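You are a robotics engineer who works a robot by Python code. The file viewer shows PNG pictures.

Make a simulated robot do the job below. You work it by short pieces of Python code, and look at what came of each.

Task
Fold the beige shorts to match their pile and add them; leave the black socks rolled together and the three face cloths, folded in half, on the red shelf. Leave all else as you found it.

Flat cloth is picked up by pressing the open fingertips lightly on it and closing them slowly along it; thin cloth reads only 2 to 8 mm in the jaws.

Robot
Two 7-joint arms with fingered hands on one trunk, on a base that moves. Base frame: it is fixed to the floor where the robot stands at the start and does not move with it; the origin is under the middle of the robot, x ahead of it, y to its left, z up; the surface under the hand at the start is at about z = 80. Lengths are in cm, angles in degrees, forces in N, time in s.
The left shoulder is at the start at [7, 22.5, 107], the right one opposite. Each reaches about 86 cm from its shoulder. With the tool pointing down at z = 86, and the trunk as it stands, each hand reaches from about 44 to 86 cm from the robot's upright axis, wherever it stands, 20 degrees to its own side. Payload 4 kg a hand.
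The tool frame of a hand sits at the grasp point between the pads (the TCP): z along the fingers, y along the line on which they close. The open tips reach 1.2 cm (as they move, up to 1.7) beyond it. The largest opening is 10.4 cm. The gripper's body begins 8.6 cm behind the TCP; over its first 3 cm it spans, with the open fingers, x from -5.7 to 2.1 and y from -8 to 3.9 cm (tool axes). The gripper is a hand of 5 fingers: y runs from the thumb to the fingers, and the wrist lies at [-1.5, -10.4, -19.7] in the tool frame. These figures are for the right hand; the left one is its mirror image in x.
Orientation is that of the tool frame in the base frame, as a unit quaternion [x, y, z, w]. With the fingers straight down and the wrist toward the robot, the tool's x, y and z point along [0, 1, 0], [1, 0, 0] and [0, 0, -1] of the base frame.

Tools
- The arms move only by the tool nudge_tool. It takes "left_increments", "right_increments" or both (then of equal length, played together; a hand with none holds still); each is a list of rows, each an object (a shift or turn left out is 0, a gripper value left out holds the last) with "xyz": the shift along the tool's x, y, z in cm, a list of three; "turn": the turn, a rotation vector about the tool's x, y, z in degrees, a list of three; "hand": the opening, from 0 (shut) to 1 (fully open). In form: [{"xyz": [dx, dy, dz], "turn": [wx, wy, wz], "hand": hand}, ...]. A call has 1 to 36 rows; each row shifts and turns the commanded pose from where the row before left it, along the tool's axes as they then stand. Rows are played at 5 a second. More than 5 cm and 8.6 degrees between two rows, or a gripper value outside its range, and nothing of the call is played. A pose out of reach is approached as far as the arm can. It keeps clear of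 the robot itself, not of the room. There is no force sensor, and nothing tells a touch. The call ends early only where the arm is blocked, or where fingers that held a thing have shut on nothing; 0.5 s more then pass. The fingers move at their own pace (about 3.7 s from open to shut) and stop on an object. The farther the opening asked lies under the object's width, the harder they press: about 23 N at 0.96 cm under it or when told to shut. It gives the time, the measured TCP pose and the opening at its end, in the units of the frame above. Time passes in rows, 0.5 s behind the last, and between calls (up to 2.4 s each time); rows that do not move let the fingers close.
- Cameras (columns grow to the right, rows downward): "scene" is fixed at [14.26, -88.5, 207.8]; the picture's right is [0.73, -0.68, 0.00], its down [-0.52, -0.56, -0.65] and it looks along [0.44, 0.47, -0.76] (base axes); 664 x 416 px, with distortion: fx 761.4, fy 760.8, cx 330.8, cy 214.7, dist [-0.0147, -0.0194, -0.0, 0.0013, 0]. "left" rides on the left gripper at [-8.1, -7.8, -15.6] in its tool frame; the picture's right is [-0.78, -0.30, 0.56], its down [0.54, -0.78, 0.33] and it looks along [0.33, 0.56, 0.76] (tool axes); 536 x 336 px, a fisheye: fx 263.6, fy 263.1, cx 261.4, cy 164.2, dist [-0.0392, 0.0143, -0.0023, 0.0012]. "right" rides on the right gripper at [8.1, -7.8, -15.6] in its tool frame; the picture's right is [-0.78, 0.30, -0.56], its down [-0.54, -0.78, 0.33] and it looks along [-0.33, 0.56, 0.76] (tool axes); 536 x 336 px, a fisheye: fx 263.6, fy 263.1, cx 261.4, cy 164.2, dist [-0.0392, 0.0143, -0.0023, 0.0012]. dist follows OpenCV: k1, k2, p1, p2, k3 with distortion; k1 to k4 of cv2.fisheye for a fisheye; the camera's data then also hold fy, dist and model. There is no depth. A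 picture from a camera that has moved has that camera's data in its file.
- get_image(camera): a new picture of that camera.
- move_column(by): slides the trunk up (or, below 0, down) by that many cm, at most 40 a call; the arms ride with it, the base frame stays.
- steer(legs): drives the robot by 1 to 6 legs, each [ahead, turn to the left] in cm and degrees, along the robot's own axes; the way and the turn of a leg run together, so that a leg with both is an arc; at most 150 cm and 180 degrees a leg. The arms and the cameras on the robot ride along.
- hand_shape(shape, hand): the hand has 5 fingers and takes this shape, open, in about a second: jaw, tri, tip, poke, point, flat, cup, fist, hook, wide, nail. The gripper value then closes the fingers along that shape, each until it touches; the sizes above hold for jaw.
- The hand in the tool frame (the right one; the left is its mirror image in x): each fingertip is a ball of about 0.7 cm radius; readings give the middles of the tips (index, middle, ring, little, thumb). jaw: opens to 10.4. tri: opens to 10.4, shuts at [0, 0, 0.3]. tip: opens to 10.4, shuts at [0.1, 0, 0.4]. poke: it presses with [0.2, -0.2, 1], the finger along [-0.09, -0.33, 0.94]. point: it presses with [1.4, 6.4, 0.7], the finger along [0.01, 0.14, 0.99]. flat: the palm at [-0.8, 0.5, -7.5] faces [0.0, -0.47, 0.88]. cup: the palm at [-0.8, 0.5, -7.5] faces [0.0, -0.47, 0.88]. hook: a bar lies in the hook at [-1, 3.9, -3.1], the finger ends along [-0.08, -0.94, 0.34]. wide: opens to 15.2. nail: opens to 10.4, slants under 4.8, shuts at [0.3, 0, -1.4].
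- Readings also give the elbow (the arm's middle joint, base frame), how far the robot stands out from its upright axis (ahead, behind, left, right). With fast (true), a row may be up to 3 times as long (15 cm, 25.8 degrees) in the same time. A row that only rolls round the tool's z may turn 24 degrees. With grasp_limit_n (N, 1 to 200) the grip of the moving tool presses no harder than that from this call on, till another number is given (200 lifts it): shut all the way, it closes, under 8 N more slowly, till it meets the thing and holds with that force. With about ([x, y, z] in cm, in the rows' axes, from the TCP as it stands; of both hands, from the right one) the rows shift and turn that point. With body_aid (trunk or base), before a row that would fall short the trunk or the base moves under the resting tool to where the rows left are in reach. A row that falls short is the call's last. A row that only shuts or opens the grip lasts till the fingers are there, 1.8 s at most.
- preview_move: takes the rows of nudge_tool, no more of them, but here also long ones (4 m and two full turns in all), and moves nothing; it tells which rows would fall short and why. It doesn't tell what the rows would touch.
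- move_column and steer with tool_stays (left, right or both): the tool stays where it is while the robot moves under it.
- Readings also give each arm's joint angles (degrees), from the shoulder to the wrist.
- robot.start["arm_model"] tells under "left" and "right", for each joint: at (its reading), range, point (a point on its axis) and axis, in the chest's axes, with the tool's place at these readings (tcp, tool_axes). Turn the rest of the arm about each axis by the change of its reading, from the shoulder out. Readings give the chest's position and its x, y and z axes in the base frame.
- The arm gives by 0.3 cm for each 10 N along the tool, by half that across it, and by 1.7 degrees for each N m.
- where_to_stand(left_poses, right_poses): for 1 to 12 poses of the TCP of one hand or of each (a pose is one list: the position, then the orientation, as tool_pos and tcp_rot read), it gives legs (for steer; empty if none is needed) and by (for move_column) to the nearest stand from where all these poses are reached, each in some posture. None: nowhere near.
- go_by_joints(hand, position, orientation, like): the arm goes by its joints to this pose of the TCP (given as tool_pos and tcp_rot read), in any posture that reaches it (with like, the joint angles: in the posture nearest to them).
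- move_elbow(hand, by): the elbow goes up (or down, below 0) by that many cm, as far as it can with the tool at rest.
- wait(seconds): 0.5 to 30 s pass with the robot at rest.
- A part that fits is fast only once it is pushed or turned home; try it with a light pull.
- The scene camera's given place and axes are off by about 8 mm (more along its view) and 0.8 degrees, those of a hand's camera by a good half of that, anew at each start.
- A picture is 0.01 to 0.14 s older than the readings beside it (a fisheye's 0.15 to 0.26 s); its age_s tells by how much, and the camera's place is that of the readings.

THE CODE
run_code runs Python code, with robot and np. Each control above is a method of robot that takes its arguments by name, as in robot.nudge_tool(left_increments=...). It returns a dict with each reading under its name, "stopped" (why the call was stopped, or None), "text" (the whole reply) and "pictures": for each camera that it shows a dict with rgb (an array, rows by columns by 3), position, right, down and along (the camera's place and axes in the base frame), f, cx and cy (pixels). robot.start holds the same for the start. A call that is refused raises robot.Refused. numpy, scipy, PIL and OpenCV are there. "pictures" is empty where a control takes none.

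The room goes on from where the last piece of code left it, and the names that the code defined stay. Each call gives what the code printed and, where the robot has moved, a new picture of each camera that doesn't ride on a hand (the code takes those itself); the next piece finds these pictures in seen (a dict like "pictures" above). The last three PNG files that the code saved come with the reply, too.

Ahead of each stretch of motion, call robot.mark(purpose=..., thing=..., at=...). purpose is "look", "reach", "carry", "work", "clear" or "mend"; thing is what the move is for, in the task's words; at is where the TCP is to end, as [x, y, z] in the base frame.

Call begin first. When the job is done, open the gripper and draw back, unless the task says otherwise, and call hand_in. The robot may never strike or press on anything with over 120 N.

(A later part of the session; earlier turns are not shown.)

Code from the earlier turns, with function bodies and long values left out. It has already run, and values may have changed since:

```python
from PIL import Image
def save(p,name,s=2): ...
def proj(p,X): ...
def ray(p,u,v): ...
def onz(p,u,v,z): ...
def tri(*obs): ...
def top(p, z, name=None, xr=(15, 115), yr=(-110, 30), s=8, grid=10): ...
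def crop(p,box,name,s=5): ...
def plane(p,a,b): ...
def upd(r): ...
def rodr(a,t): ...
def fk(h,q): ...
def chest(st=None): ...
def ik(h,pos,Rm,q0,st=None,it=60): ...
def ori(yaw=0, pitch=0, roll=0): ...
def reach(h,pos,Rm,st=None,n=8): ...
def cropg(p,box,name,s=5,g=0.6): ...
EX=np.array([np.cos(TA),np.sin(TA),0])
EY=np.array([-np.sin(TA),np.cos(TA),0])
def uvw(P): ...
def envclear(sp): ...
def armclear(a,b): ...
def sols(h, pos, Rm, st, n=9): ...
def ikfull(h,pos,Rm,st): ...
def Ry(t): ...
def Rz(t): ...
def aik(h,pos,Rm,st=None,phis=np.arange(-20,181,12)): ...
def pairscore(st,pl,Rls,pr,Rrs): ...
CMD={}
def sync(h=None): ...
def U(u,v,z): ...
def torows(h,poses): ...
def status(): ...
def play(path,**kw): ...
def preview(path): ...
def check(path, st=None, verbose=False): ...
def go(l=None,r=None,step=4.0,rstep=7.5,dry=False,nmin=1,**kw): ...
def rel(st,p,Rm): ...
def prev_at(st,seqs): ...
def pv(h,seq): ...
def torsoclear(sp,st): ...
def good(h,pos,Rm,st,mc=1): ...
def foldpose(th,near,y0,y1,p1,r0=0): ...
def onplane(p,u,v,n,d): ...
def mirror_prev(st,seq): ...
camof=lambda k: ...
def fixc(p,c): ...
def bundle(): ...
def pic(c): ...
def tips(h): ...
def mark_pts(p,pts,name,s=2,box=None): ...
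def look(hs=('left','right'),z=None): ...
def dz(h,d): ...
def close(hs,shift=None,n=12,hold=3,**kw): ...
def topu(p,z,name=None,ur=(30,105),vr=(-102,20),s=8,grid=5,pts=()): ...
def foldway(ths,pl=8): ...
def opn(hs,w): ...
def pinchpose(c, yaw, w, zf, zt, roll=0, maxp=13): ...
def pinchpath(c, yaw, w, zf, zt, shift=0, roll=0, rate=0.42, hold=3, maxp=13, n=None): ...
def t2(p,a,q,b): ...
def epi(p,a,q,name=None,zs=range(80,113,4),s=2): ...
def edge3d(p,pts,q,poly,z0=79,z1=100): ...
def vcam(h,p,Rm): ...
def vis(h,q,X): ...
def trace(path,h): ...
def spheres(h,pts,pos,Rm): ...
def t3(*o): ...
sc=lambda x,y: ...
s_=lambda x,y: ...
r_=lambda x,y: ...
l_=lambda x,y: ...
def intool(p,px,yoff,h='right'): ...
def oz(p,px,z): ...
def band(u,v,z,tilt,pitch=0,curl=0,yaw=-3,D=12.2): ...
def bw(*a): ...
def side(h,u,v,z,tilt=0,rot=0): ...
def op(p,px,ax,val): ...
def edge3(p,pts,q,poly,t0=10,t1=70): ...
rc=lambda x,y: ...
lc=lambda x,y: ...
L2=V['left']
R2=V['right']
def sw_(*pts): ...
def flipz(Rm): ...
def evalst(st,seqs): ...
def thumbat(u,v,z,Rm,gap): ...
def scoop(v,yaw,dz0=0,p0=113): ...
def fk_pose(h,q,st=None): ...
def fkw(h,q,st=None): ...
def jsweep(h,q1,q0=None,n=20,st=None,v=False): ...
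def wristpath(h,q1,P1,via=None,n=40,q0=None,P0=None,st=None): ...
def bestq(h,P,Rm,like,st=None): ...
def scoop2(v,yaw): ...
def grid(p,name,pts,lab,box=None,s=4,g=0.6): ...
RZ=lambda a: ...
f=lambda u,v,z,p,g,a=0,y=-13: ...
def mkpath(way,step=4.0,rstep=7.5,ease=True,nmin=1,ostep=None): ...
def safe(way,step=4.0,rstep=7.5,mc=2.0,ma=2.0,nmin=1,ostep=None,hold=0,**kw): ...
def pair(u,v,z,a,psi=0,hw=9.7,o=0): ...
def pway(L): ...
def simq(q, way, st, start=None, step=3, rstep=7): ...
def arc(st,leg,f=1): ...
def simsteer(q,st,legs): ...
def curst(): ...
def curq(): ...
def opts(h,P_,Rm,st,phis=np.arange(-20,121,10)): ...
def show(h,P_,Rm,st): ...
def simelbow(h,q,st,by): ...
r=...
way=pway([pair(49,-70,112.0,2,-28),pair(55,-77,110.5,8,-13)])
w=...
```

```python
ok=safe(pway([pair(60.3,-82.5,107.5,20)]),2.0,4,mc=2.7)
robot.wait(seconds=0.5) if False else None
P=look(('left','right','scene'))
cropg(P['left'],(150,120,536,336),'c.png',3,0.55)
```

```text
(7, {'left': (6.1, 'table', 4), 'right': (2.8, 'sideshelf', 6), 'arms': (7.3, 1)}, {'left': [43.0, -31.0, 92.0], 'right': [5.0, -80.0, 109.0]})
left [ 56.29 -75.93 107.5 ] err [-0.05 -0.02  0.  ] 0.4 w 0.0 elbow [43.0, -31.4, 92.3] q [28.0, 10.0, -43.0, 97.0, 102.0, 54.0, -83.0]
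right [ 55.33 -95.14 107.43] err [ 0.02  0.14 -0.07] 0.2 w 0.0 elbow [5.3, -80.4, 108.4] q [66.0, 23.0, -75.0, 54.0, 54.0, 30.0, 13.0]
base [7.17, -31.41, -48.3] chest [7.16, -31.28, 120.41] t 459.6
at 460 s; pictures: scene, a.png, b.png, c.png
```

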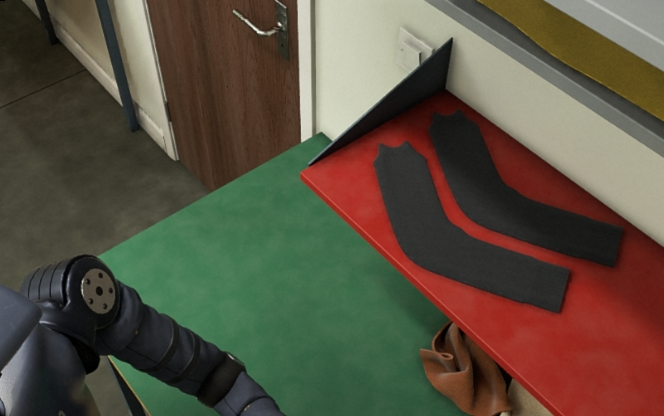

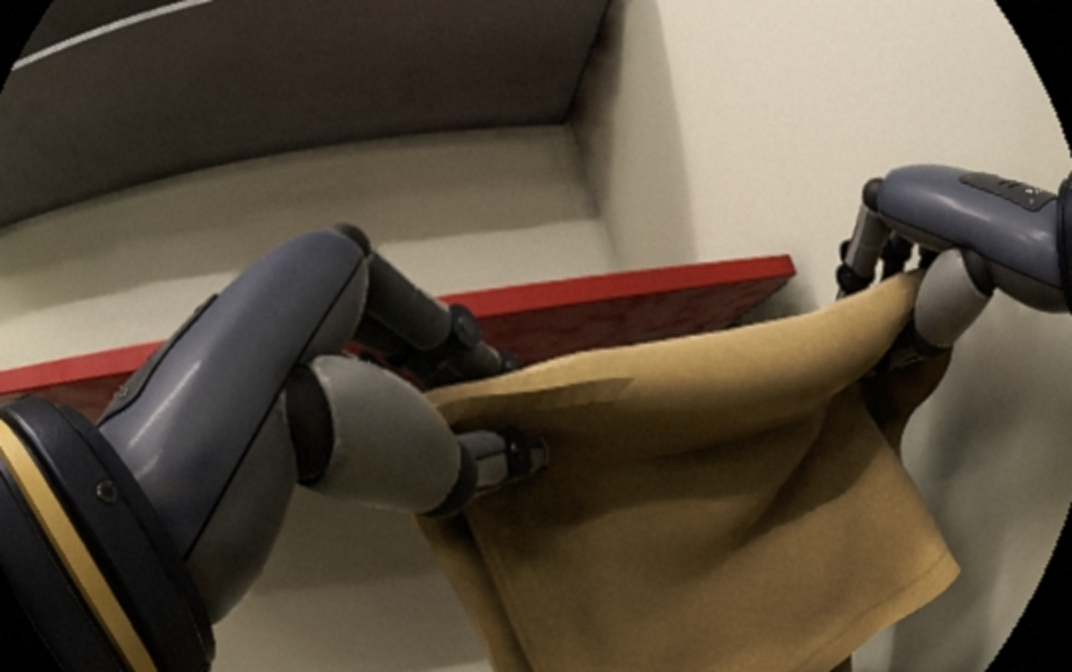

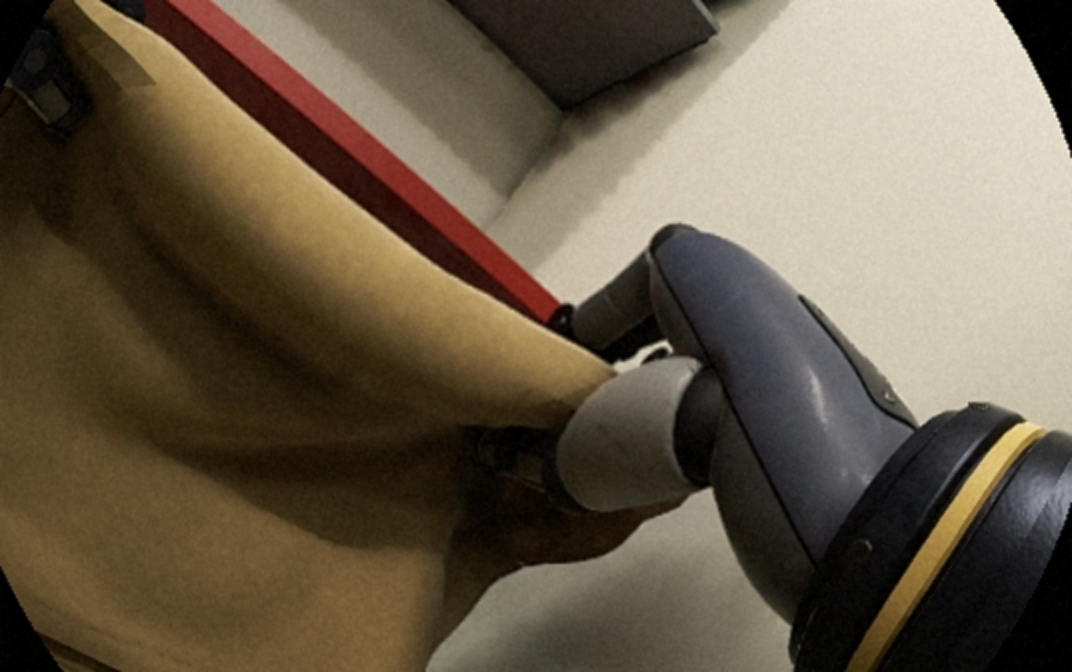

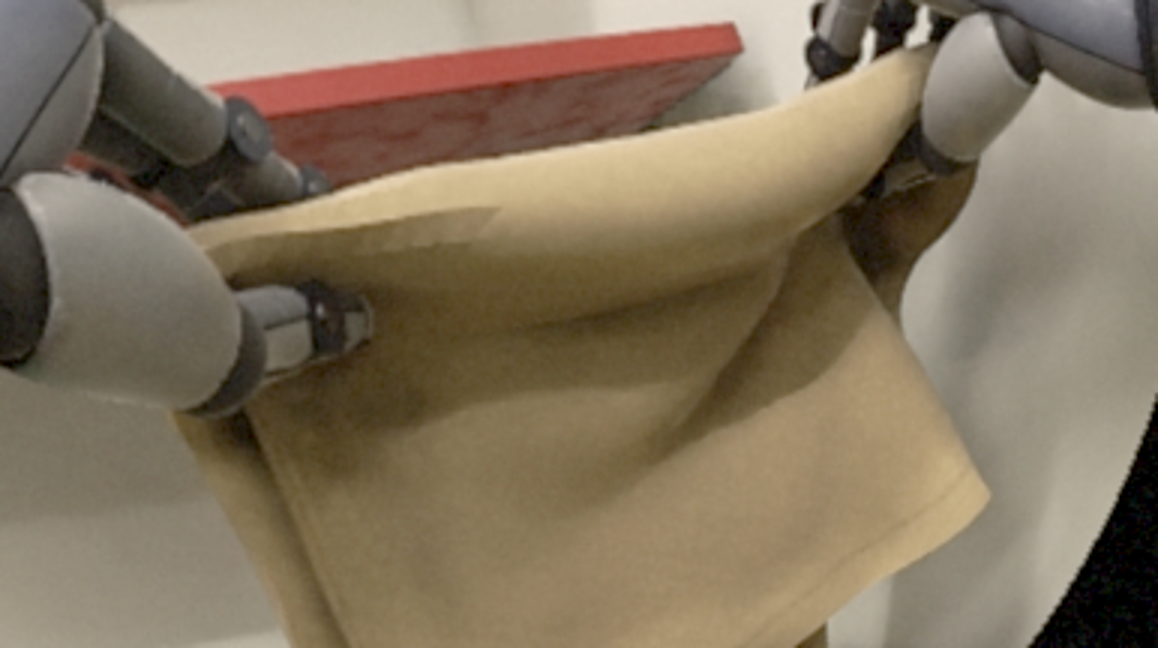

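```python
P=look(('left','right'))
g=uvw(CMD['right'][0])
for u in (52,54,56,58,60,62,64):
    X=op(P['left'],(958,570),0,u); print(X,np.linalg.norm(X-g).round(1), op(P['left'],(852,660),0,u), op(P['left'],(490,668),0,u))
```

```text
[ 52.  -83.8  98. ] 15.2 [ 52.  -78.3  97.9] [ 52.  -69.7 101.5]
[ 54.  -86.7  96.6] 13.7 [ 54.  -80.2  96.5] [ 54.  -69.8 100.8]
[ 56.  -89.7  95.3] 13.2 [ 56.  -82.   95.1] [ 56.  -69.9 100.2]
[ 58.  -92.6  93.9] 13.8 [ 58.  -83.8  93.7] [ 58.  -70.1  99.5]
[ 60.  -95.6  92.6] 15.3 [ 60.  -85.7  92.3] [ 60.  -70.2  98.9]
[ 62.  -98.5  91.2] 17.6 [ 62.  -87.5  91. ] [ 62.  -70.3  98.2]
[  64.  -101.5   89.9] 20.2 [ 64.  -89.4  89.6] [ 64.  -70.4  97.6]
at 460 s; pictures: a.png, b.png
```

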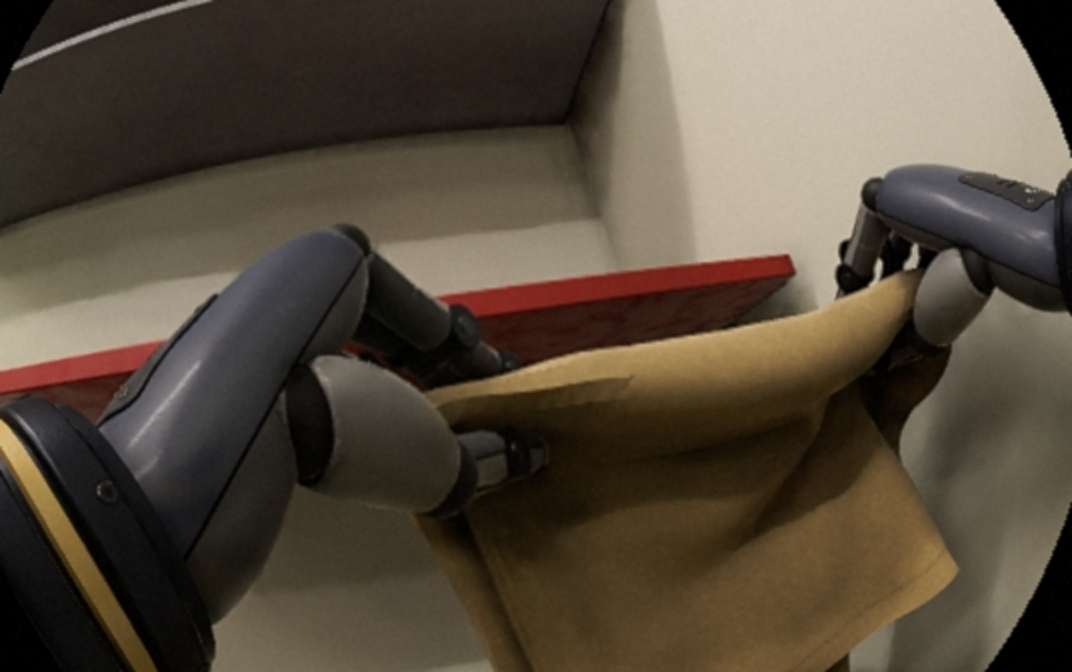

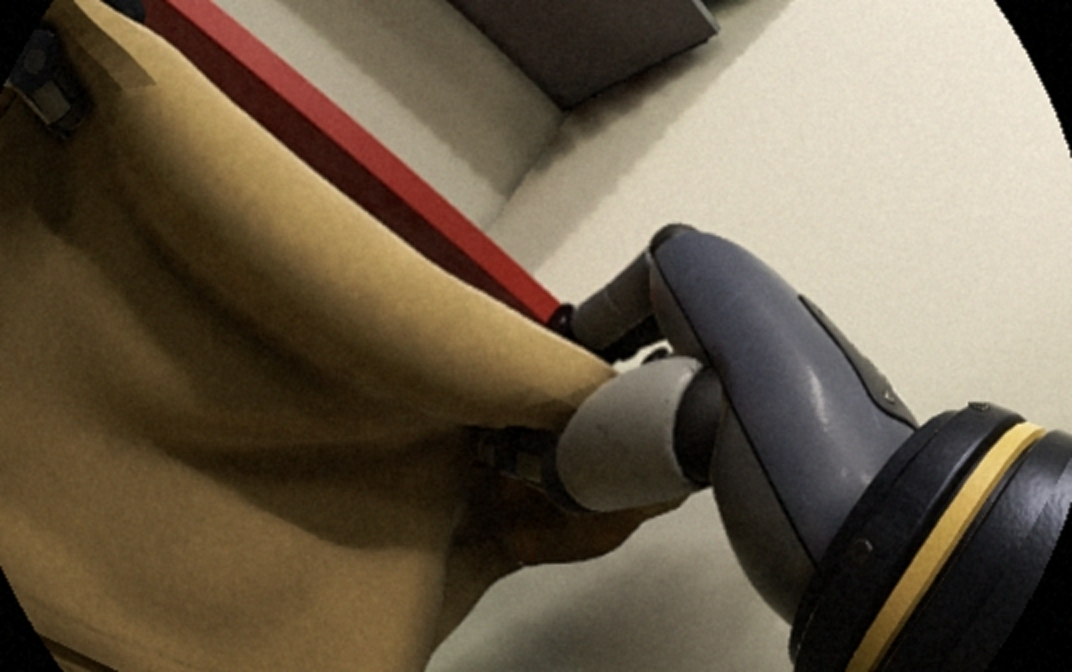

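```python
robot.mark(purpose='carry',thing='beige shorts',at=[float(x) for x in U(40.3,-92.2,85.8)])
ok=safe(pway([pair(58.6,-82.5,104.2,23),pair(54,-82.5,99.6,27),pair(48,-82.5,93.8,31)]),1.6,4,mc=2.5)
P=look(('left','right','scene'))
cropg(P['left'],(150,120,536,336),'c.png',3,0.55)
```

```text
(13, {'left': (2.7, 'table', 12), 'right': (3.0, 'sideshelf', 0), 'arms': (7.4, 0)}, {'left': [34.0, -30.0, 89.0], 'right': [-6.0, -81.0, 105.0]})
left [ 43.86 -75.16  93.79] err [-0.2   0.09 -0.01] 0.4 w 0.0 elbow [34.3, -30.0, 89.0] q [16.0, 1.0, -54.0, 88.0, 90.0, 67.0, -71.0]
right [ 43.01 -94.55  93.81] err [-0.02  0.07  0.01] 0.3 w 0.0 elbow [-5.9, -80.8, 105.4] q [54.0, 41.0, -78.0, 70.0, 54.0, 31.0, 9.0]
base [7.17, -31.41, -48.3] chest [7.13, -31.27, 120.47] t 463.5
at 464 s; pictures: scene, a.png, b.png, c.png
```

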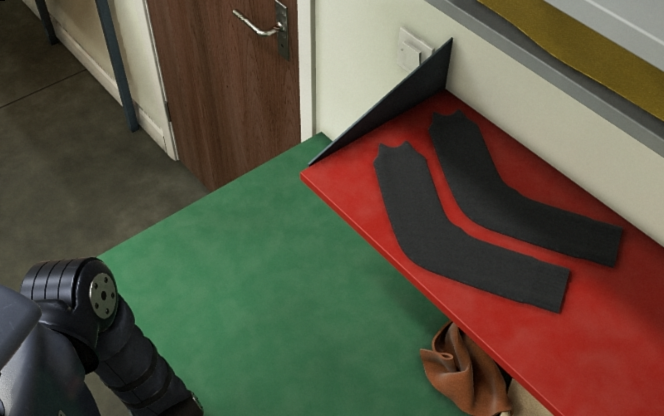

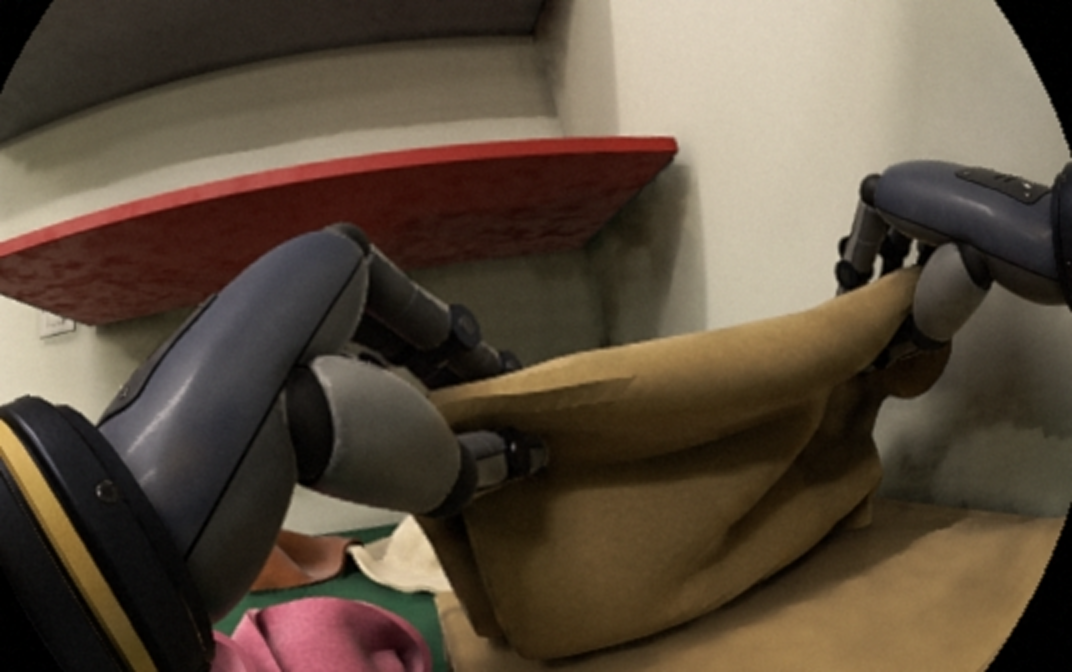

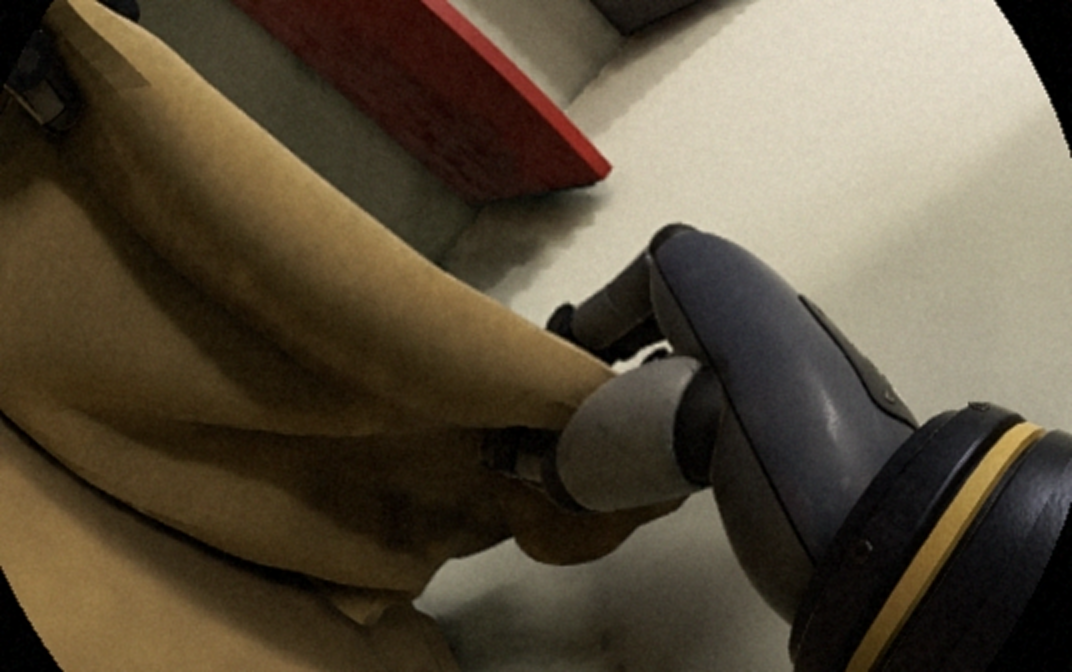

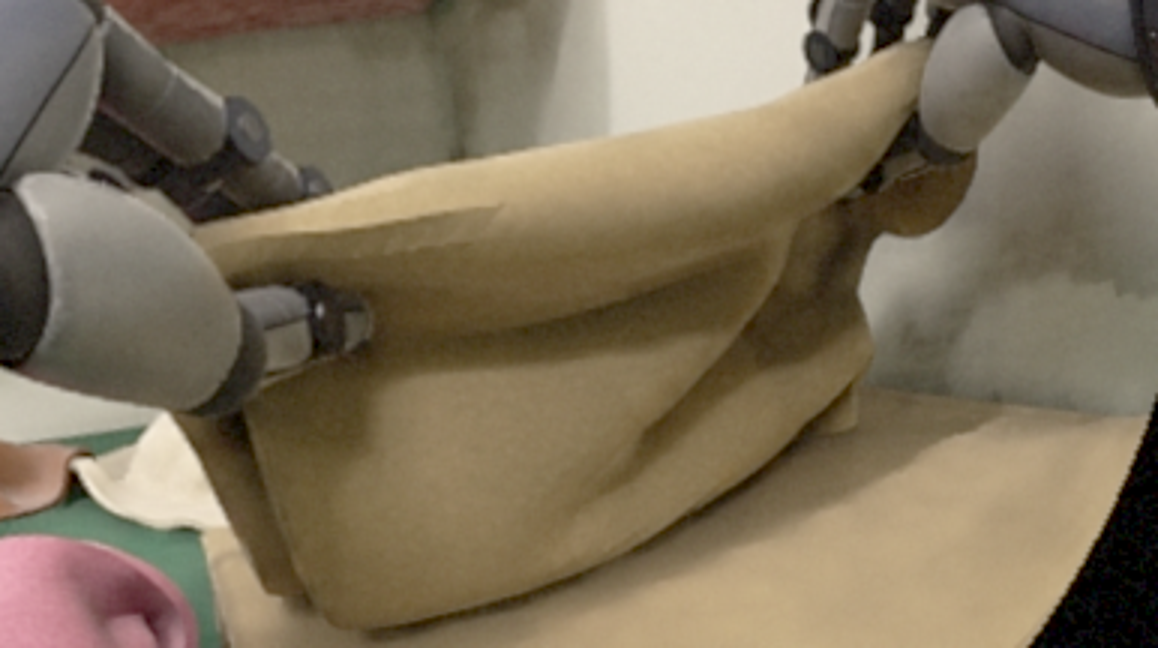

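```python
print([op(P['left'],px,2,82.9).tolist() for px in [(540,658),(478,635),(700,618),(870,524),(436,596),(1060,520),(890,502)]])
ok=safe(pway([pair(44,-82.5,89.6,32),pair(40.5,-82.5,86.0,33)]),1.4,4,mc=2.2)
P=look(('left','right','scene'))
cropg(P['left'],(150,120,536,336),'c.png',3,0.55)
for h in ('left','right'): print(h,[uvw(t).round(1).tolist() for t in tips(h)])
```

```text
[[50.2, -72.5, 82.9], [54.3, -70.3, 82.9], [48.8, -79.7, 82.9], [49.4, -92.2, 82.9], [61.5, -68.7, 82.9], [37.9, -94.8, 82.9], [50.5, -95.7, 82.9]]
(9, {'left': (2.6, 'table', 2), 'right': (3.4, 'sideshelf', 0), 'arms': (7.4, 0)}, {'left': [30.0, -31.0, 89.0], 'right': [-10.0, -80.0, 104.0]})
left [ 36.44 -74.77  86.05] err [-0.13  0.08  0.05] 0.2 w 0.0 elbow [34.4, -33.1, 90.0] q [21.0, -2.0, -75.0, 73.0, 96.0, 87.0, -59.0]
right [ 35.55 -94.13  86.04] err [0.01 0.09 0.04] 0.2 w 0.0 elbow [-9.9, -79.5, 103.8] q [46.0, 46.0, -81.0, 68.0, 51.0, 41.0, 10.0]
base [7.17, -31.41, -48.3] chest [7.13, -31.26, 120.44] t 466.1
left [[40.6, -73.5, 86.7], [41.5, -72.2, 85.9], [42.1, -70.7, 85.2], [42.0, -68.9, 85.2], [40.0, -73.1, 84.8]]
right [[41.3, -91.5, 86.4], [41.2, -93.1, 86.4], [40.3, -94.9, 86.4], [38.9, -96.2, 87.1], [40.3, -92.0, 84.8]]
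at 468 s; pictures: scene, a.png, b.png, c.png
```

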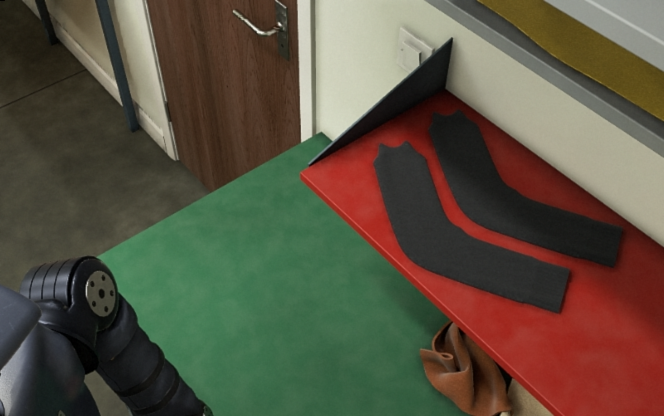

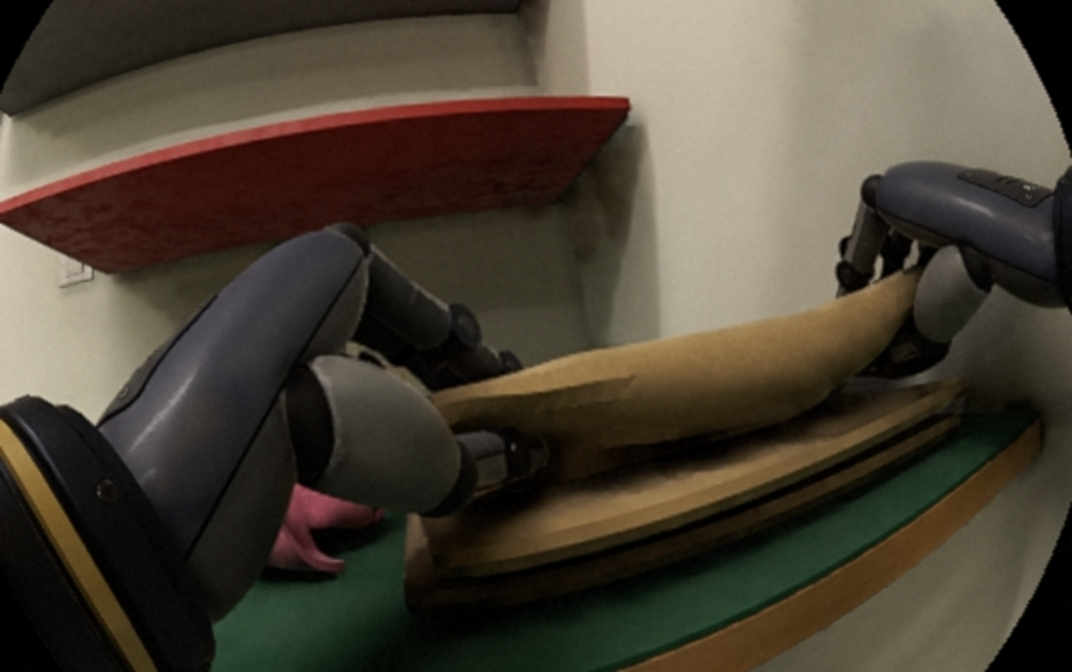

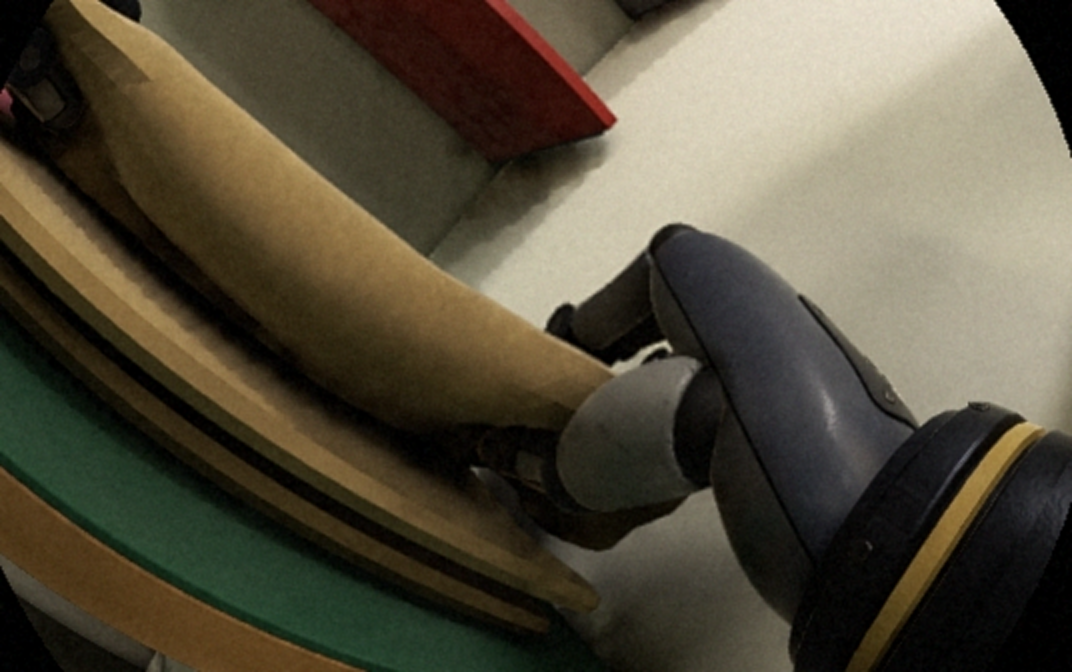

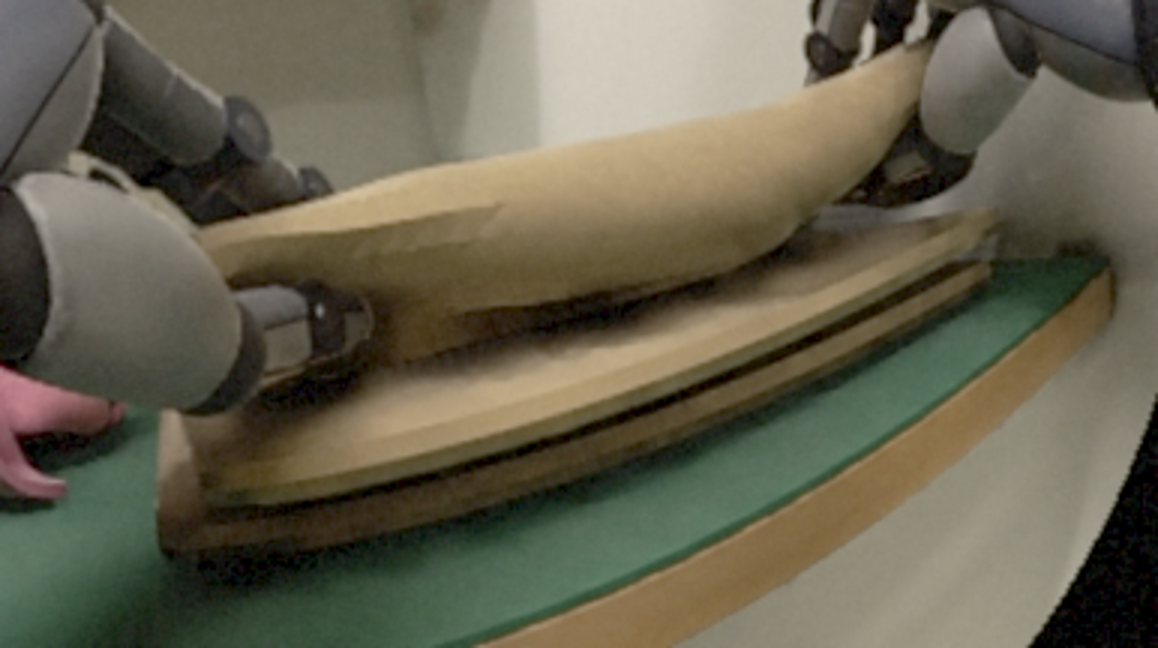

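```python
L=P['left']; Rr=P['right']
print(t2(L,(962,385),Rr,(597,605)), t2(L,(958,422),Rr,(549,628)))
for z in (81.5,82.5,83): print(z,[op(L,px,2,z).tolist() for px in [(440,570),(408,606),(600,545),(800,462)]])
edge3(L,[(440,570),(520,565),(600,545),(700,508),(800,462),(900,412)],Rr,[(0,205),(100,315),(230,425),(350,505),(470,565),(590,610)],5,50)
```

```text
(array([  39.4, -100.9,   81.3]), 0.06) (array([ 38.7, -98.6,  79.6]), 0.14)
81.5 [[39.0, -69.2, 81.5], [36.3, -68.1, 81.5], [37.7, -74.4, 81.5], [39.0, -84.5, 81.5]]
82.5 [[36.1, -69.2, 82.5], [33.9, -68.2, 82.5], [35.1, -73.5, 82.5], [36.2, -81.9, 82.5]]
83 [[34.7, -69.2, 83.0], [32.7, -68.3, 83.0], [33.8, -73.1, 83.0], [34.7, -80.6, 83.0]]
[440 570] [ 69.1 -69.4  70.9] 1.9
[520 565] [ 68.2 -76.7  70.1] 11.2
[600 545] [ 66.  -83.9  70.8] 7.8
[700 508] [ 47.  -83.8  78.2] 0.3
[800 462] [ 32.3 -78.4  83.9] 0.4
[900 412] [ 29.2 -79.   85. ] 11.3
at 468 s; pictures: none, as the robot has not moved
```

```python
way={}
for h in ('left','right'):
    p0,Rm,_=CMD[h]; y=Rm[:,1]
    d=-EX if h=='right' else (-EX*0.92+EY*0.38)
    way[h]=[(p0+y*1.3+[0,0,-0.5],Rm,2.6),(p0+y*2.0+d*2.5+[0,0,-0.7],Rm,4.0),(p0+y*2.3+d*6.5+[0,0,-0.7],Rm,4.6),(p0+y*2.3+d*9+[0,0,0.5],Rm,4.6)]
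robot.mark(purpose='clear',thing='beige shorts',at=[float(x) for x in way['right'][-1][0]])
ok=safe(way,1.3,4,mc=1.8,ostep=0.5)
P=look(('left','right','scene'))
cropg(P['left'],(150,120,536,336),'c.png',3,0.55)
```

```text
(15, {'left': (2.7, 'table', 1), 'right': (3.3, 'sideshelf', 13), 'arms': (7.4, 0)}, {'left': [32.0, -31.0, 89.0], 'right': [-17.0, -79.0, 107.0]})
left [ 29.51 -70.81  88.51] err [-0.15  0.17  0.03] 0.2 w 4.41 elbow [33.6, -33.0, 89.8] q [21.0, -3.0, -86.0, 82.0, 98.0, 99.0, -67.0]
right [ 27.67 -93.76  88.52] err [-0.03  0.03  0.03] 0.1 w 4.52 elbow [-17.0, -79.3, 107.4] q [44.0, 59.0, -82.0, 81.0, 53.0, 43.0, 9.0]
base [7.17, -31.41, -48.3] chest [7.13, -31.29, 120.47] t 471.2
at 471 s; pictures: scene, a.png, b.png, c.png
```

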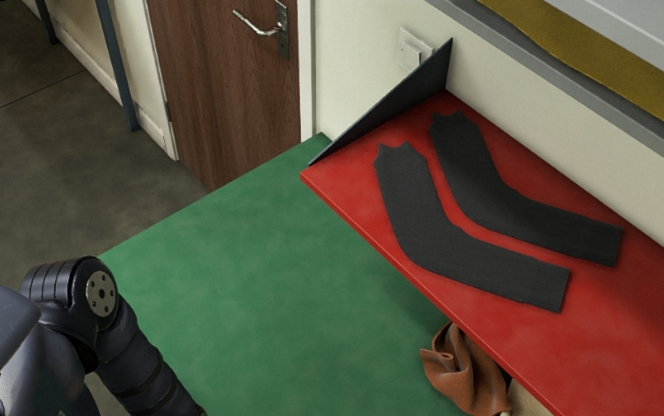

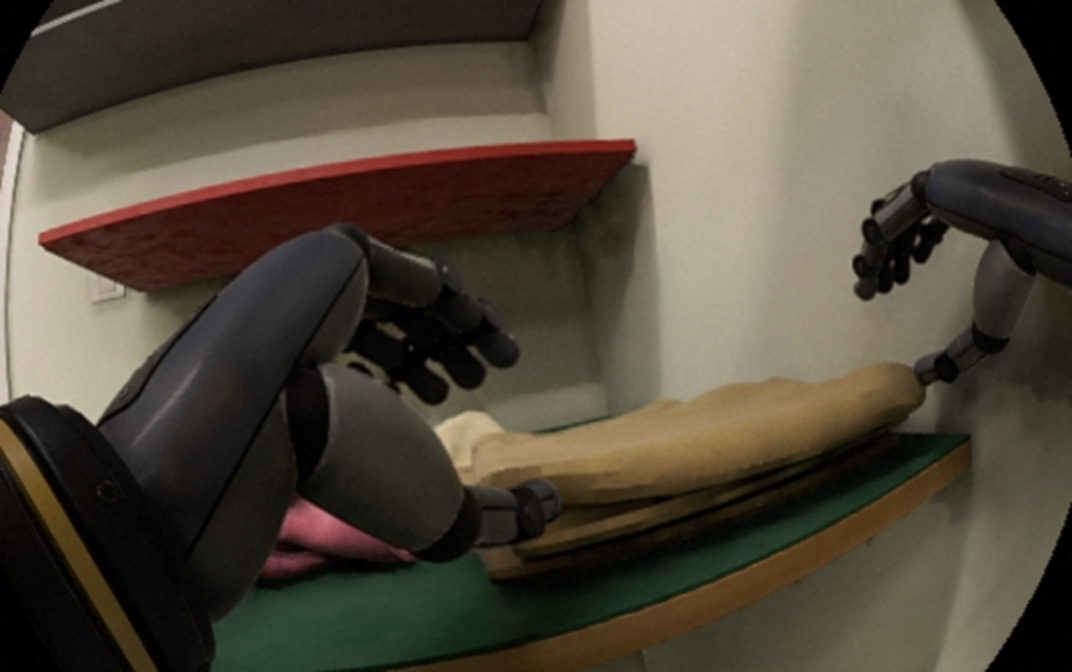

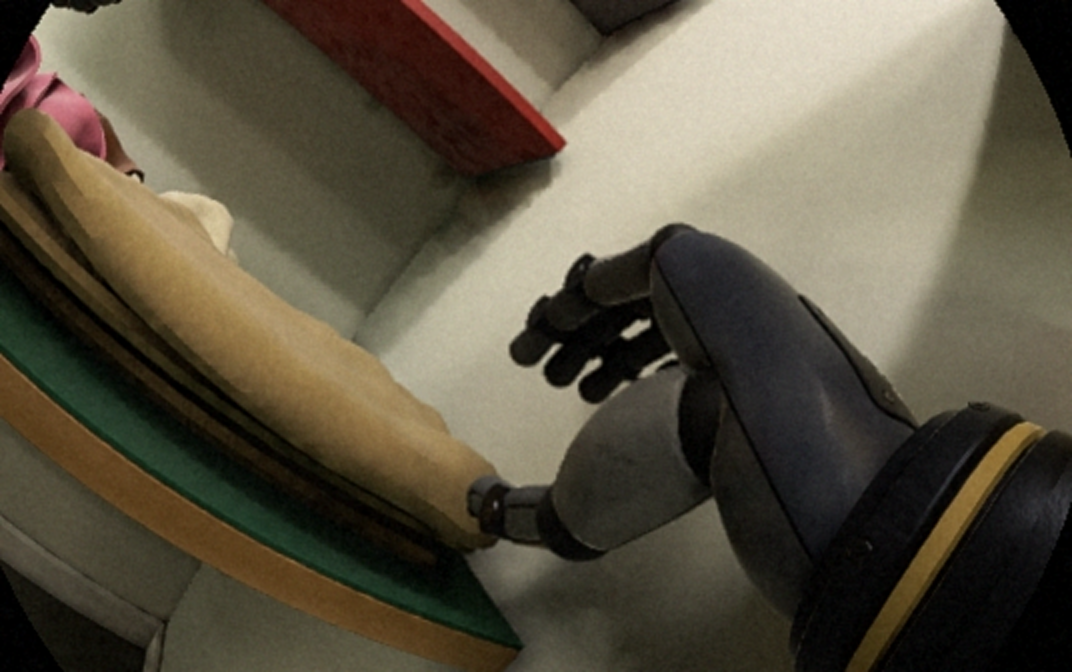

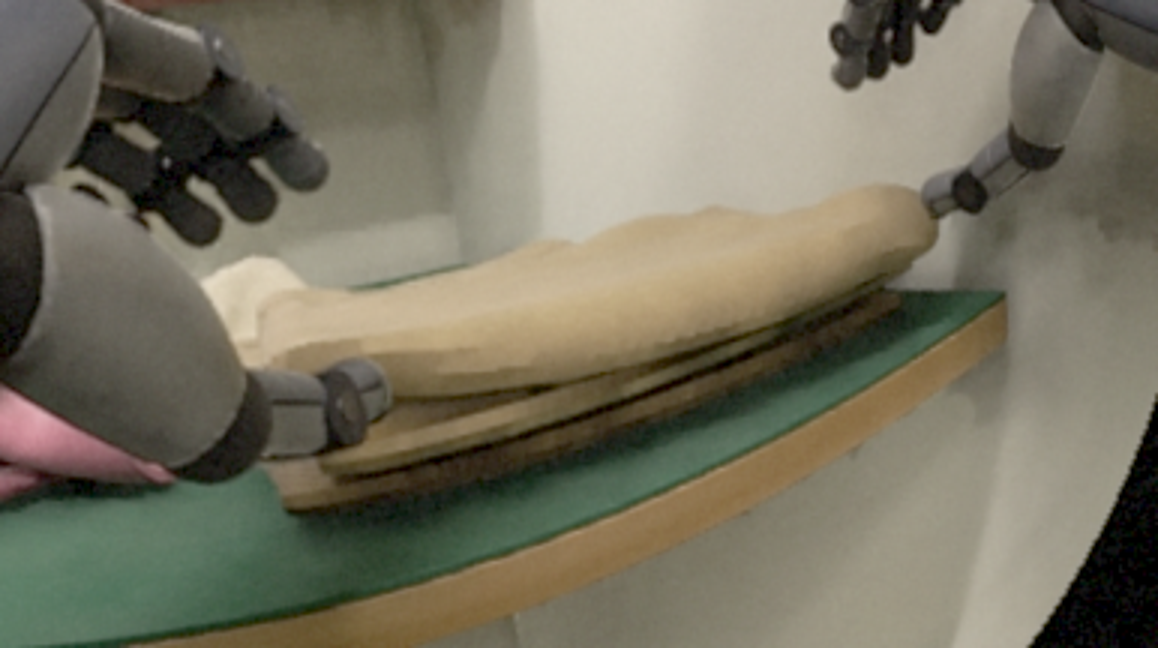

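```python
pics={}
def scan(n,o,d=0):
    if isinstance(o,dict):
        if 'rgb' in o and 'position' in o: pics[id(o['rgb'])]=(n,o)
        elif d<2:
            for k,v in list(o.items()): scan(f'{n}[{k!r}]',v,d+1)
    elif isinstance(o,(list,tuple)) and d<2 and len(o)<50:
        for i,v in enumerate(o): scan(f'{n}[{i}]',v,d+1)
for k,v in list(globals().items()):
    if not k.startswith('__') and k!='pics': scan(k,v)
G=np.array([U(u,v,0) for u in range(36,66,4) for v in range(-55,6,5)])
res=[]
for n,p in pics.values():
    c=uvw(np.array(p['position'])); H,W=p['rgb'].shape[:2]
    if W!=536: continue
    uv=proj(p,G); fr=(G-np.array(p['position']))@np.array(p['along'])>0
    g=uvw(G); t=(c[2]-77.8)/c[2]; ue=c[0]+(g[:,0]-c[0])*t
    vis=fr&(uv[:,0]>15)&(uv[:,0]<W-15)&(uv[:,1]>0)&(uv[:,1]<H)&((ue<34)|(c[2]<77))
    res.append((round(vis.mean(),2),n,c.round().tolist()))
res.sort(reverse=True); print(len(res),res[:12])
```

```text
27 [(np.float64(0.86), 'R2', [25.0, -49.0, 81.0]), (np.float64(0.85), 'L2', [25.0, 2.0, 81.0]), (np.float64(0.25), "RAW['L5']", [31.0, 19.0, 100.0]), (np.float64(0.24), "RAW['R3']", [26.0, -63.0, 111.0]), (np.float64(0.12), "RAW['L2']", [32.0, 19.0, 111.0]), (np.float64(0.0), 'Vr', [48.0, -32.0, 125.0]), (np.float64(0.0), 'Vl', [46.0, 13.0, 134.0]), (np.float64(0.0), "V7['right']", [49.0, -36.0, 108.0]), (np.float64(0.0), "V7['left']", [43.0, -6.0, 107.0]), (np.float64(0.0), 'V6', [54.0, -31.0, 104.0]), (np.float64(0.0), "ST['pictures']['right']", [32.0, -38.0, 152.0]), (np.float64(0.0), "ST['pictures']['left']", [50.0, -7.0, 146.0])]
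at 471 s; pictures: none, as the robot has not moved
```

```python
cropg(R2,(0,0,536,336),'a.png',2,0.6); cropg(L2,(0,0,536,336),'b.png',2,0.6)
A_=topu(R2,0,None,(10,104),(-100,30),5,10); B_=topu(L2,0,None,(10,104),(-100,30),5,10)
Image.fromarray((255*(np.hstack([A_,B_])/255.)**0.6).astype(np.uint8)).save('c.png')
```

```text
at 471 s; pictures: a.png, b.png, c.png
```

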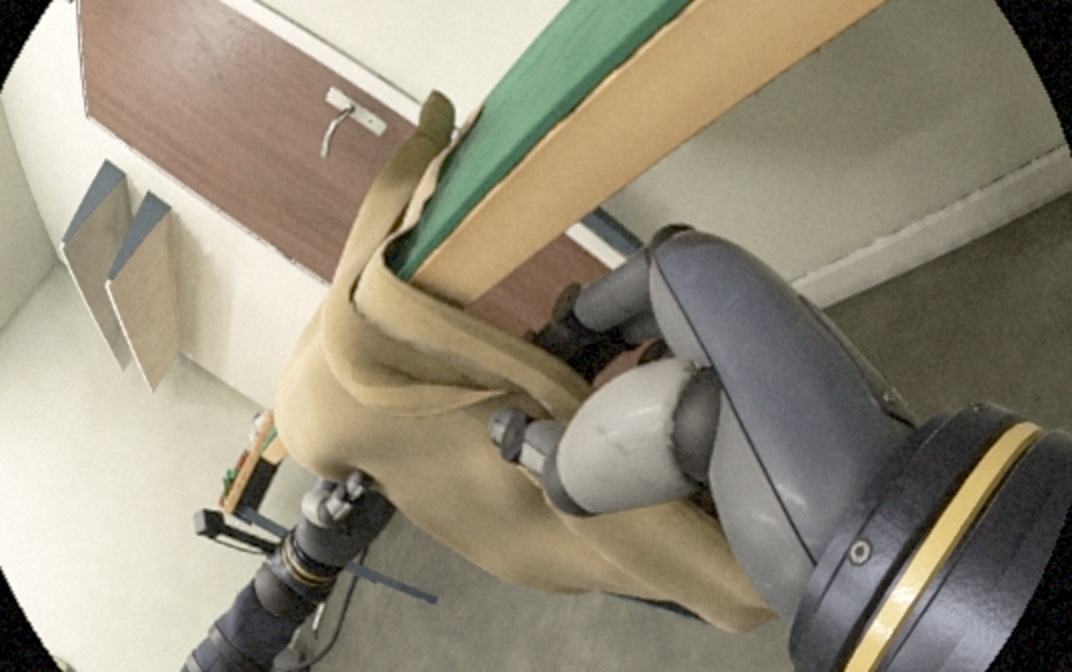

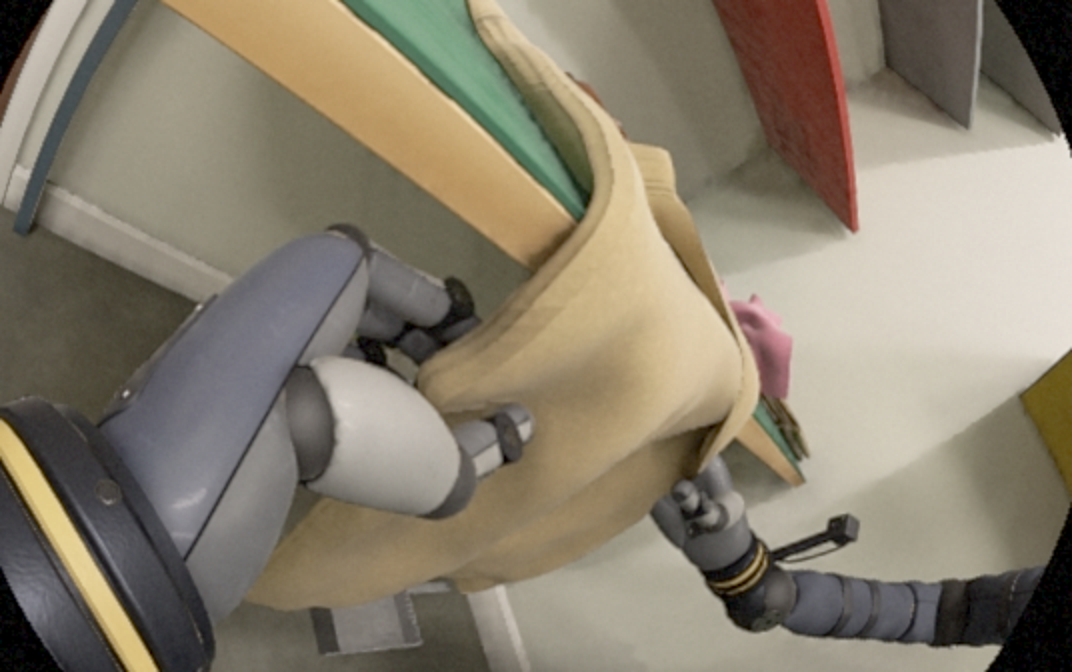

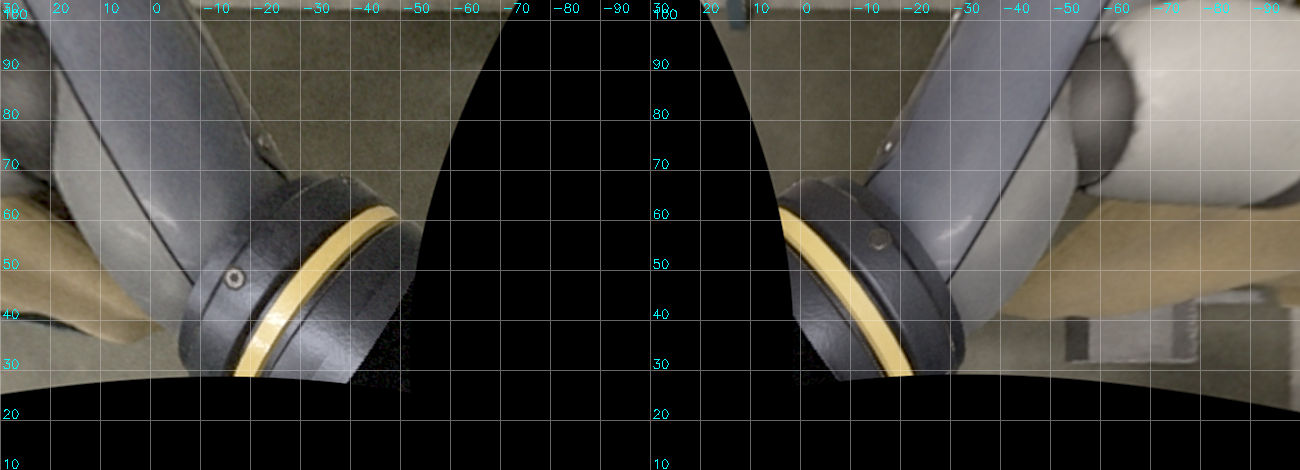

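```python
def inview(h,pos,Rm,pts):
    s=-1 if h=='left' else 1
    c=pos+Rm@np.array([8.1*s,-7.8,-15.6]); p=dict(pic_t[h]); p['position']=c; p['right']=Rm@np.array([-0.78,0.30*s,-0.56*s]); p['down']=Rm@np.array([-0.54*s,-0.78,0.33]); p['along']=Rm@np.array([-0.33*s,0.56,0.76])
    return ((proj(p,np.array(pts,float))+.25)*2).round().astype(int).tolist()
pic_t={'left':P['left'],'right':P['right']}
pile=[U(37,-69,85),U(63,-69,85),U(63,-98,85),U(37,-98,85)]
for Lp,LR,Rp,RRr in [(U(44,-58,104),ori(-45,25,0),U(36,-80,102),ori(-35,35,0)),(U(44,-58,106),ori(-45,15,0),U(36,-76,102),ori(-45,25,0)),(U(46,-52,106),ori(-50,20,0),U(34,-74,100),ori(-45,25,0))]:
    way={'left':[(CMD['left'][0]+[1,3,6],None,None),(Lp,LR,4.6)],'right':[(CMD['right'][0]+[0.5,5,5],None,None),(Rp,RRr,4.6)]}
    q2,w=simq(curq(),way,curst()); print(w,{h:q2[h].round().tolist() for h in q2},[fkw(h,q2[h])[2][3].round().tolist() for h in q2]); print(inview('left',Lp,LR,pile),inview('right',Rp,RRr,pile))
```

```text
{'left': (3.6, 'table', 0), 'left_lim': (1, 10), 'right': (-7.0, 'sideshelf', 9), 'right_lim': (1, 8), 'arms': (5.0, 9), 'right_un': (10.9, 9)} {'left': [29.0, 6.0, -48.0, 141.0, 155.0, 114.0, -143.0], 'right': [117.0, 50.0, -146.0, 133.0, 163.0, 59.0, -55.0]} [[41.0, -33.0, 92.0], [-10.0, -83.0, 129.0]]
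[[892, 449], [610, 391], [730, 182], [945, 159]] [[128, 602], [127, 267], [402, 344], [522, 569]]
{'left': (2.3, 'torso', 11), 'left_lim': (1, 9), 'right': (-7.0, 'sideshelf', 8), 'right_lim': (1, 7), 'arms': (-1.1, 10), 'right_un': (46.1, 11), 'left_un': (0.6, 11)} {'left': [22.0, -18.0, -33.0, 138.0, 144.0, 114.0, -171.0], 'right': [160.0, -2.0, -146.0, 143.0, 163.0, 82.0, 7.0]} [[29.0, -39.0, 92.0], [5.0, -60.0, 151.0]]
[[869, 420], [593, 355], [699, 139], [917, 130]] [[222, 583], [148, 235], [420, 268], [545, 487]]
{'left': (3.6, 'table', 0), 'left_lim': (1, 8), 'right': (-7.0, 'sideshelf', 9), 'right_lim': (1, 7), 'arms': (5.7, 7), 'left_un': (4.0, 10), 'right_un': (15.9, 9)} {'left': [22.0, -9.0, -29.0, 143.0, 153.0, 114.0, -171.0], 'right': [8.0, -3.0, -20.0, 140.0, 163.0, 87.0, -171.0]} [[33.0, -36.0, 91.0], [1.0, -54.0, 88.0]]
[[912, 355], [634, 340], [717, 146], [917, 115]] [[250, 530], [176, 201], [436, 244], [561, 452]]
at 471 s; pictures: none, as the robot has not moved
```

```python
for eb in (0,-8,-14):
  qq=curq()
  if eb: qq['right']=simelbow('right',qq['right'],curst(),eb)
  for Lp,LR,Rp,RRr in [(U(50,-66,106),ori(-45,30,0),U(42,-90,102),ori(-30,50,0)),(U(52,-66,108),ori(-55,30,0),U(42,-90,102),ori(-40,45,0)),(U(52,-62,108),ori(-60,25,0),U(40,-90,98),ori(-35,55,0))]:
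    way={'left':[(CMD['left'][0]+[3,1,7],None,None),(Lp,LR,4.6)],'right':[(CMD['right'][0]+[1.5,1,5],None,None),(Rp,RRr,4.6)]}
    q2,w=simq(qq,way,curst()); print(eb,w,{h:q2[h].round().tolist() for h in q2},[fkw(h,q2[h])[2][3].round().tolist() for h in q2]); 
    if eb==0: print('    ',inview('left',Lp,LR,pile),inview('right',Rp,RRr,pile))
```

```text
0 {'left': (3.7, 'table', 0), 'left_lim': (1, 9), 'right': (1.8, 'sideshelf', 9), 'right_lim': (9, 9), 'arms': (10.5, 8)} {'left': [38.0, 8.0, -45.0, 125.0, 163.0, 101.0, -138.0], 'right': [61.0, 57.0, -78.0, 109.0, 155.0, 33.0, -82.0]} [[45.0, -36.0, 96.0], [-14.0, -82.0, 111.0]]
     [[947, 633], [632, 520], [777, 266], [1023, 253]] [[-154, 735], [-20, 324], [315, 454], [477, 736]]
0 {'left': (3.7, 'table', 0), 'left_lim': (1, 8), 'right': (-6.2, 'sideshelf', 10), 'right_lim': (1, 9), 'arms': (10.9, 0), 'left_un': (0.5, 10), 'right_un': (0.4, 10)} {'left': [27.0, -10.0, -22.0, 127.0, 163.0, 90.0, -171.0], 'right': [108.0, 43.0, -137.0, 112.0, 163.0, 57.0, -51.0]} [[34.0, -38.0, 92.0], [-5.0, -84.0, 127.0]]
     [[982, 604], [645, 557], [751, 297], [988, 256]] [[-93, 826], [-63, 322], [287, 409], [468, 695]]
0 {'left': (3.7, 'table', 0), 'left_lim': (1, 9), 'right': (2.5, 'sideshelf', 2), 'right_lim': (27, 11), 'arms': (10.7, 1), 'left_un': (3.0, 11)} {'left': [27.0, -8.0, -24.0, 132.0, 163.0, 99.0, -171.0], 'right': [43.0, 55.0, -67.0, 108.0, 137.0, 38.0, -74.0]} [[36.0, -38.0, 92.0], [-15.0, -79.0, 106.0]]
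     [[971, 497], [645, 499], [715, 256], [936, 203]] [[-210, 684], [-42, 270], [295, 416], [497, 679]]
-8 {'left': (3.7, 'table', 0), 'left_lim': (1, 9), 'right': (4.5, 'side', 0), 'right_lim': (35, 8), 'arms': (10.5, 8)} {'left': [38.0, 8.0, -45.0, 125.0, 163.0, 101.0, -138.0], 'right': [26.0, 39.0, -29.0, 109.0, 8.0, -28.0, 38.0]} [[45.0, -36.0, 96.0], [-12.0, -75.0, 98.0]]
-8 {'left': (3.7, 'table', 0), 'left_lim': (1, 8), 'right': (4.5, 'side', 0), 'right_lim': (32, 8), 'arms': (10.9, 0), 'left_un': (0.5, 10)} {'left': [27.0, -10.0, -22.0, 127.0, 163.0, 90.0, -171.0], 'right': [26.0, 30.0, -25.0, 112.0, 1.0, -46.0, 36.0]} [[34.0, -38.0, 92.0], [-8.0, -72.0, 95.0]]
-8 {'left': (3.7, 'table', 0), 'left_lim': (1, 9), 'right': (4.4, 'side', 0), 'right_lim': (36, 10), 'arms': (10.7, 1), 'left_un': (3.0, 11)} {'left': [27.0, -8.0, -24.0, 132.0, 163.0, 99.0, -171.0], 'right': [12.0, 27.0, -16.0, 108.0, 1.0, -21.0, 28.0]} [[36.0, -38.0, 92.0], [-11.0, -67.0, 92.0]]
-14 {'left': (3.7, 'table', 0), 'left_lim': (1, 9), 'right': (2.9, 'sideshelf', 9), 'right_lim': (35, 8), 'arms': (10.5, 8)} {'left': [38.0, 8.0, -45.0, 125.0, 163.0, 101.0, -138.0], 'right': [48.0, 54.0, -62.0, 109.0, -18.0, -30.0, 84.0]} [[45.0, -36.0, 96.0], [-14.0, -80.0, 107.0]]
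-14 {'left': (3.7, 'table', 0), 'left_lim': (1, 8), 'right': (3.0, 'sideshelf', 9), 'right_lim': (32, 8), 'arms': (10.9, 0), 'left_un': (0.5, 10)} {'left': [27.0, -10.0, -22.0, 127.0, 163.0, 90.0, -171.0], 'right': [50.0, 50.0, -61.0, 112.0, -9.0, -48.0, 75.0]} [[34.0, -38.0, 92.0], [-11.0, -81.0, 107.0]]
-14 {'left': (3.7, 'table', 0), 'left_lim': (1, 9), 'right': (4.4, 'side', 0), 'right_lim': (36, 10), 'arms': (10.7, 1), 'left_un': (3.0, 11)} {'left': [27.0, -8.0, -24.0, 132.0, 163.0, 99.0, -171.0], 'right': [23.0, 45.0, -39.0, 108.0, -33.0, -27.0, 81.0]} [[36.0, -38.0, 92.0], [-15.0, -74.0, 99.0]]
at 471 s; pictures: none, as the robot has not moved
```

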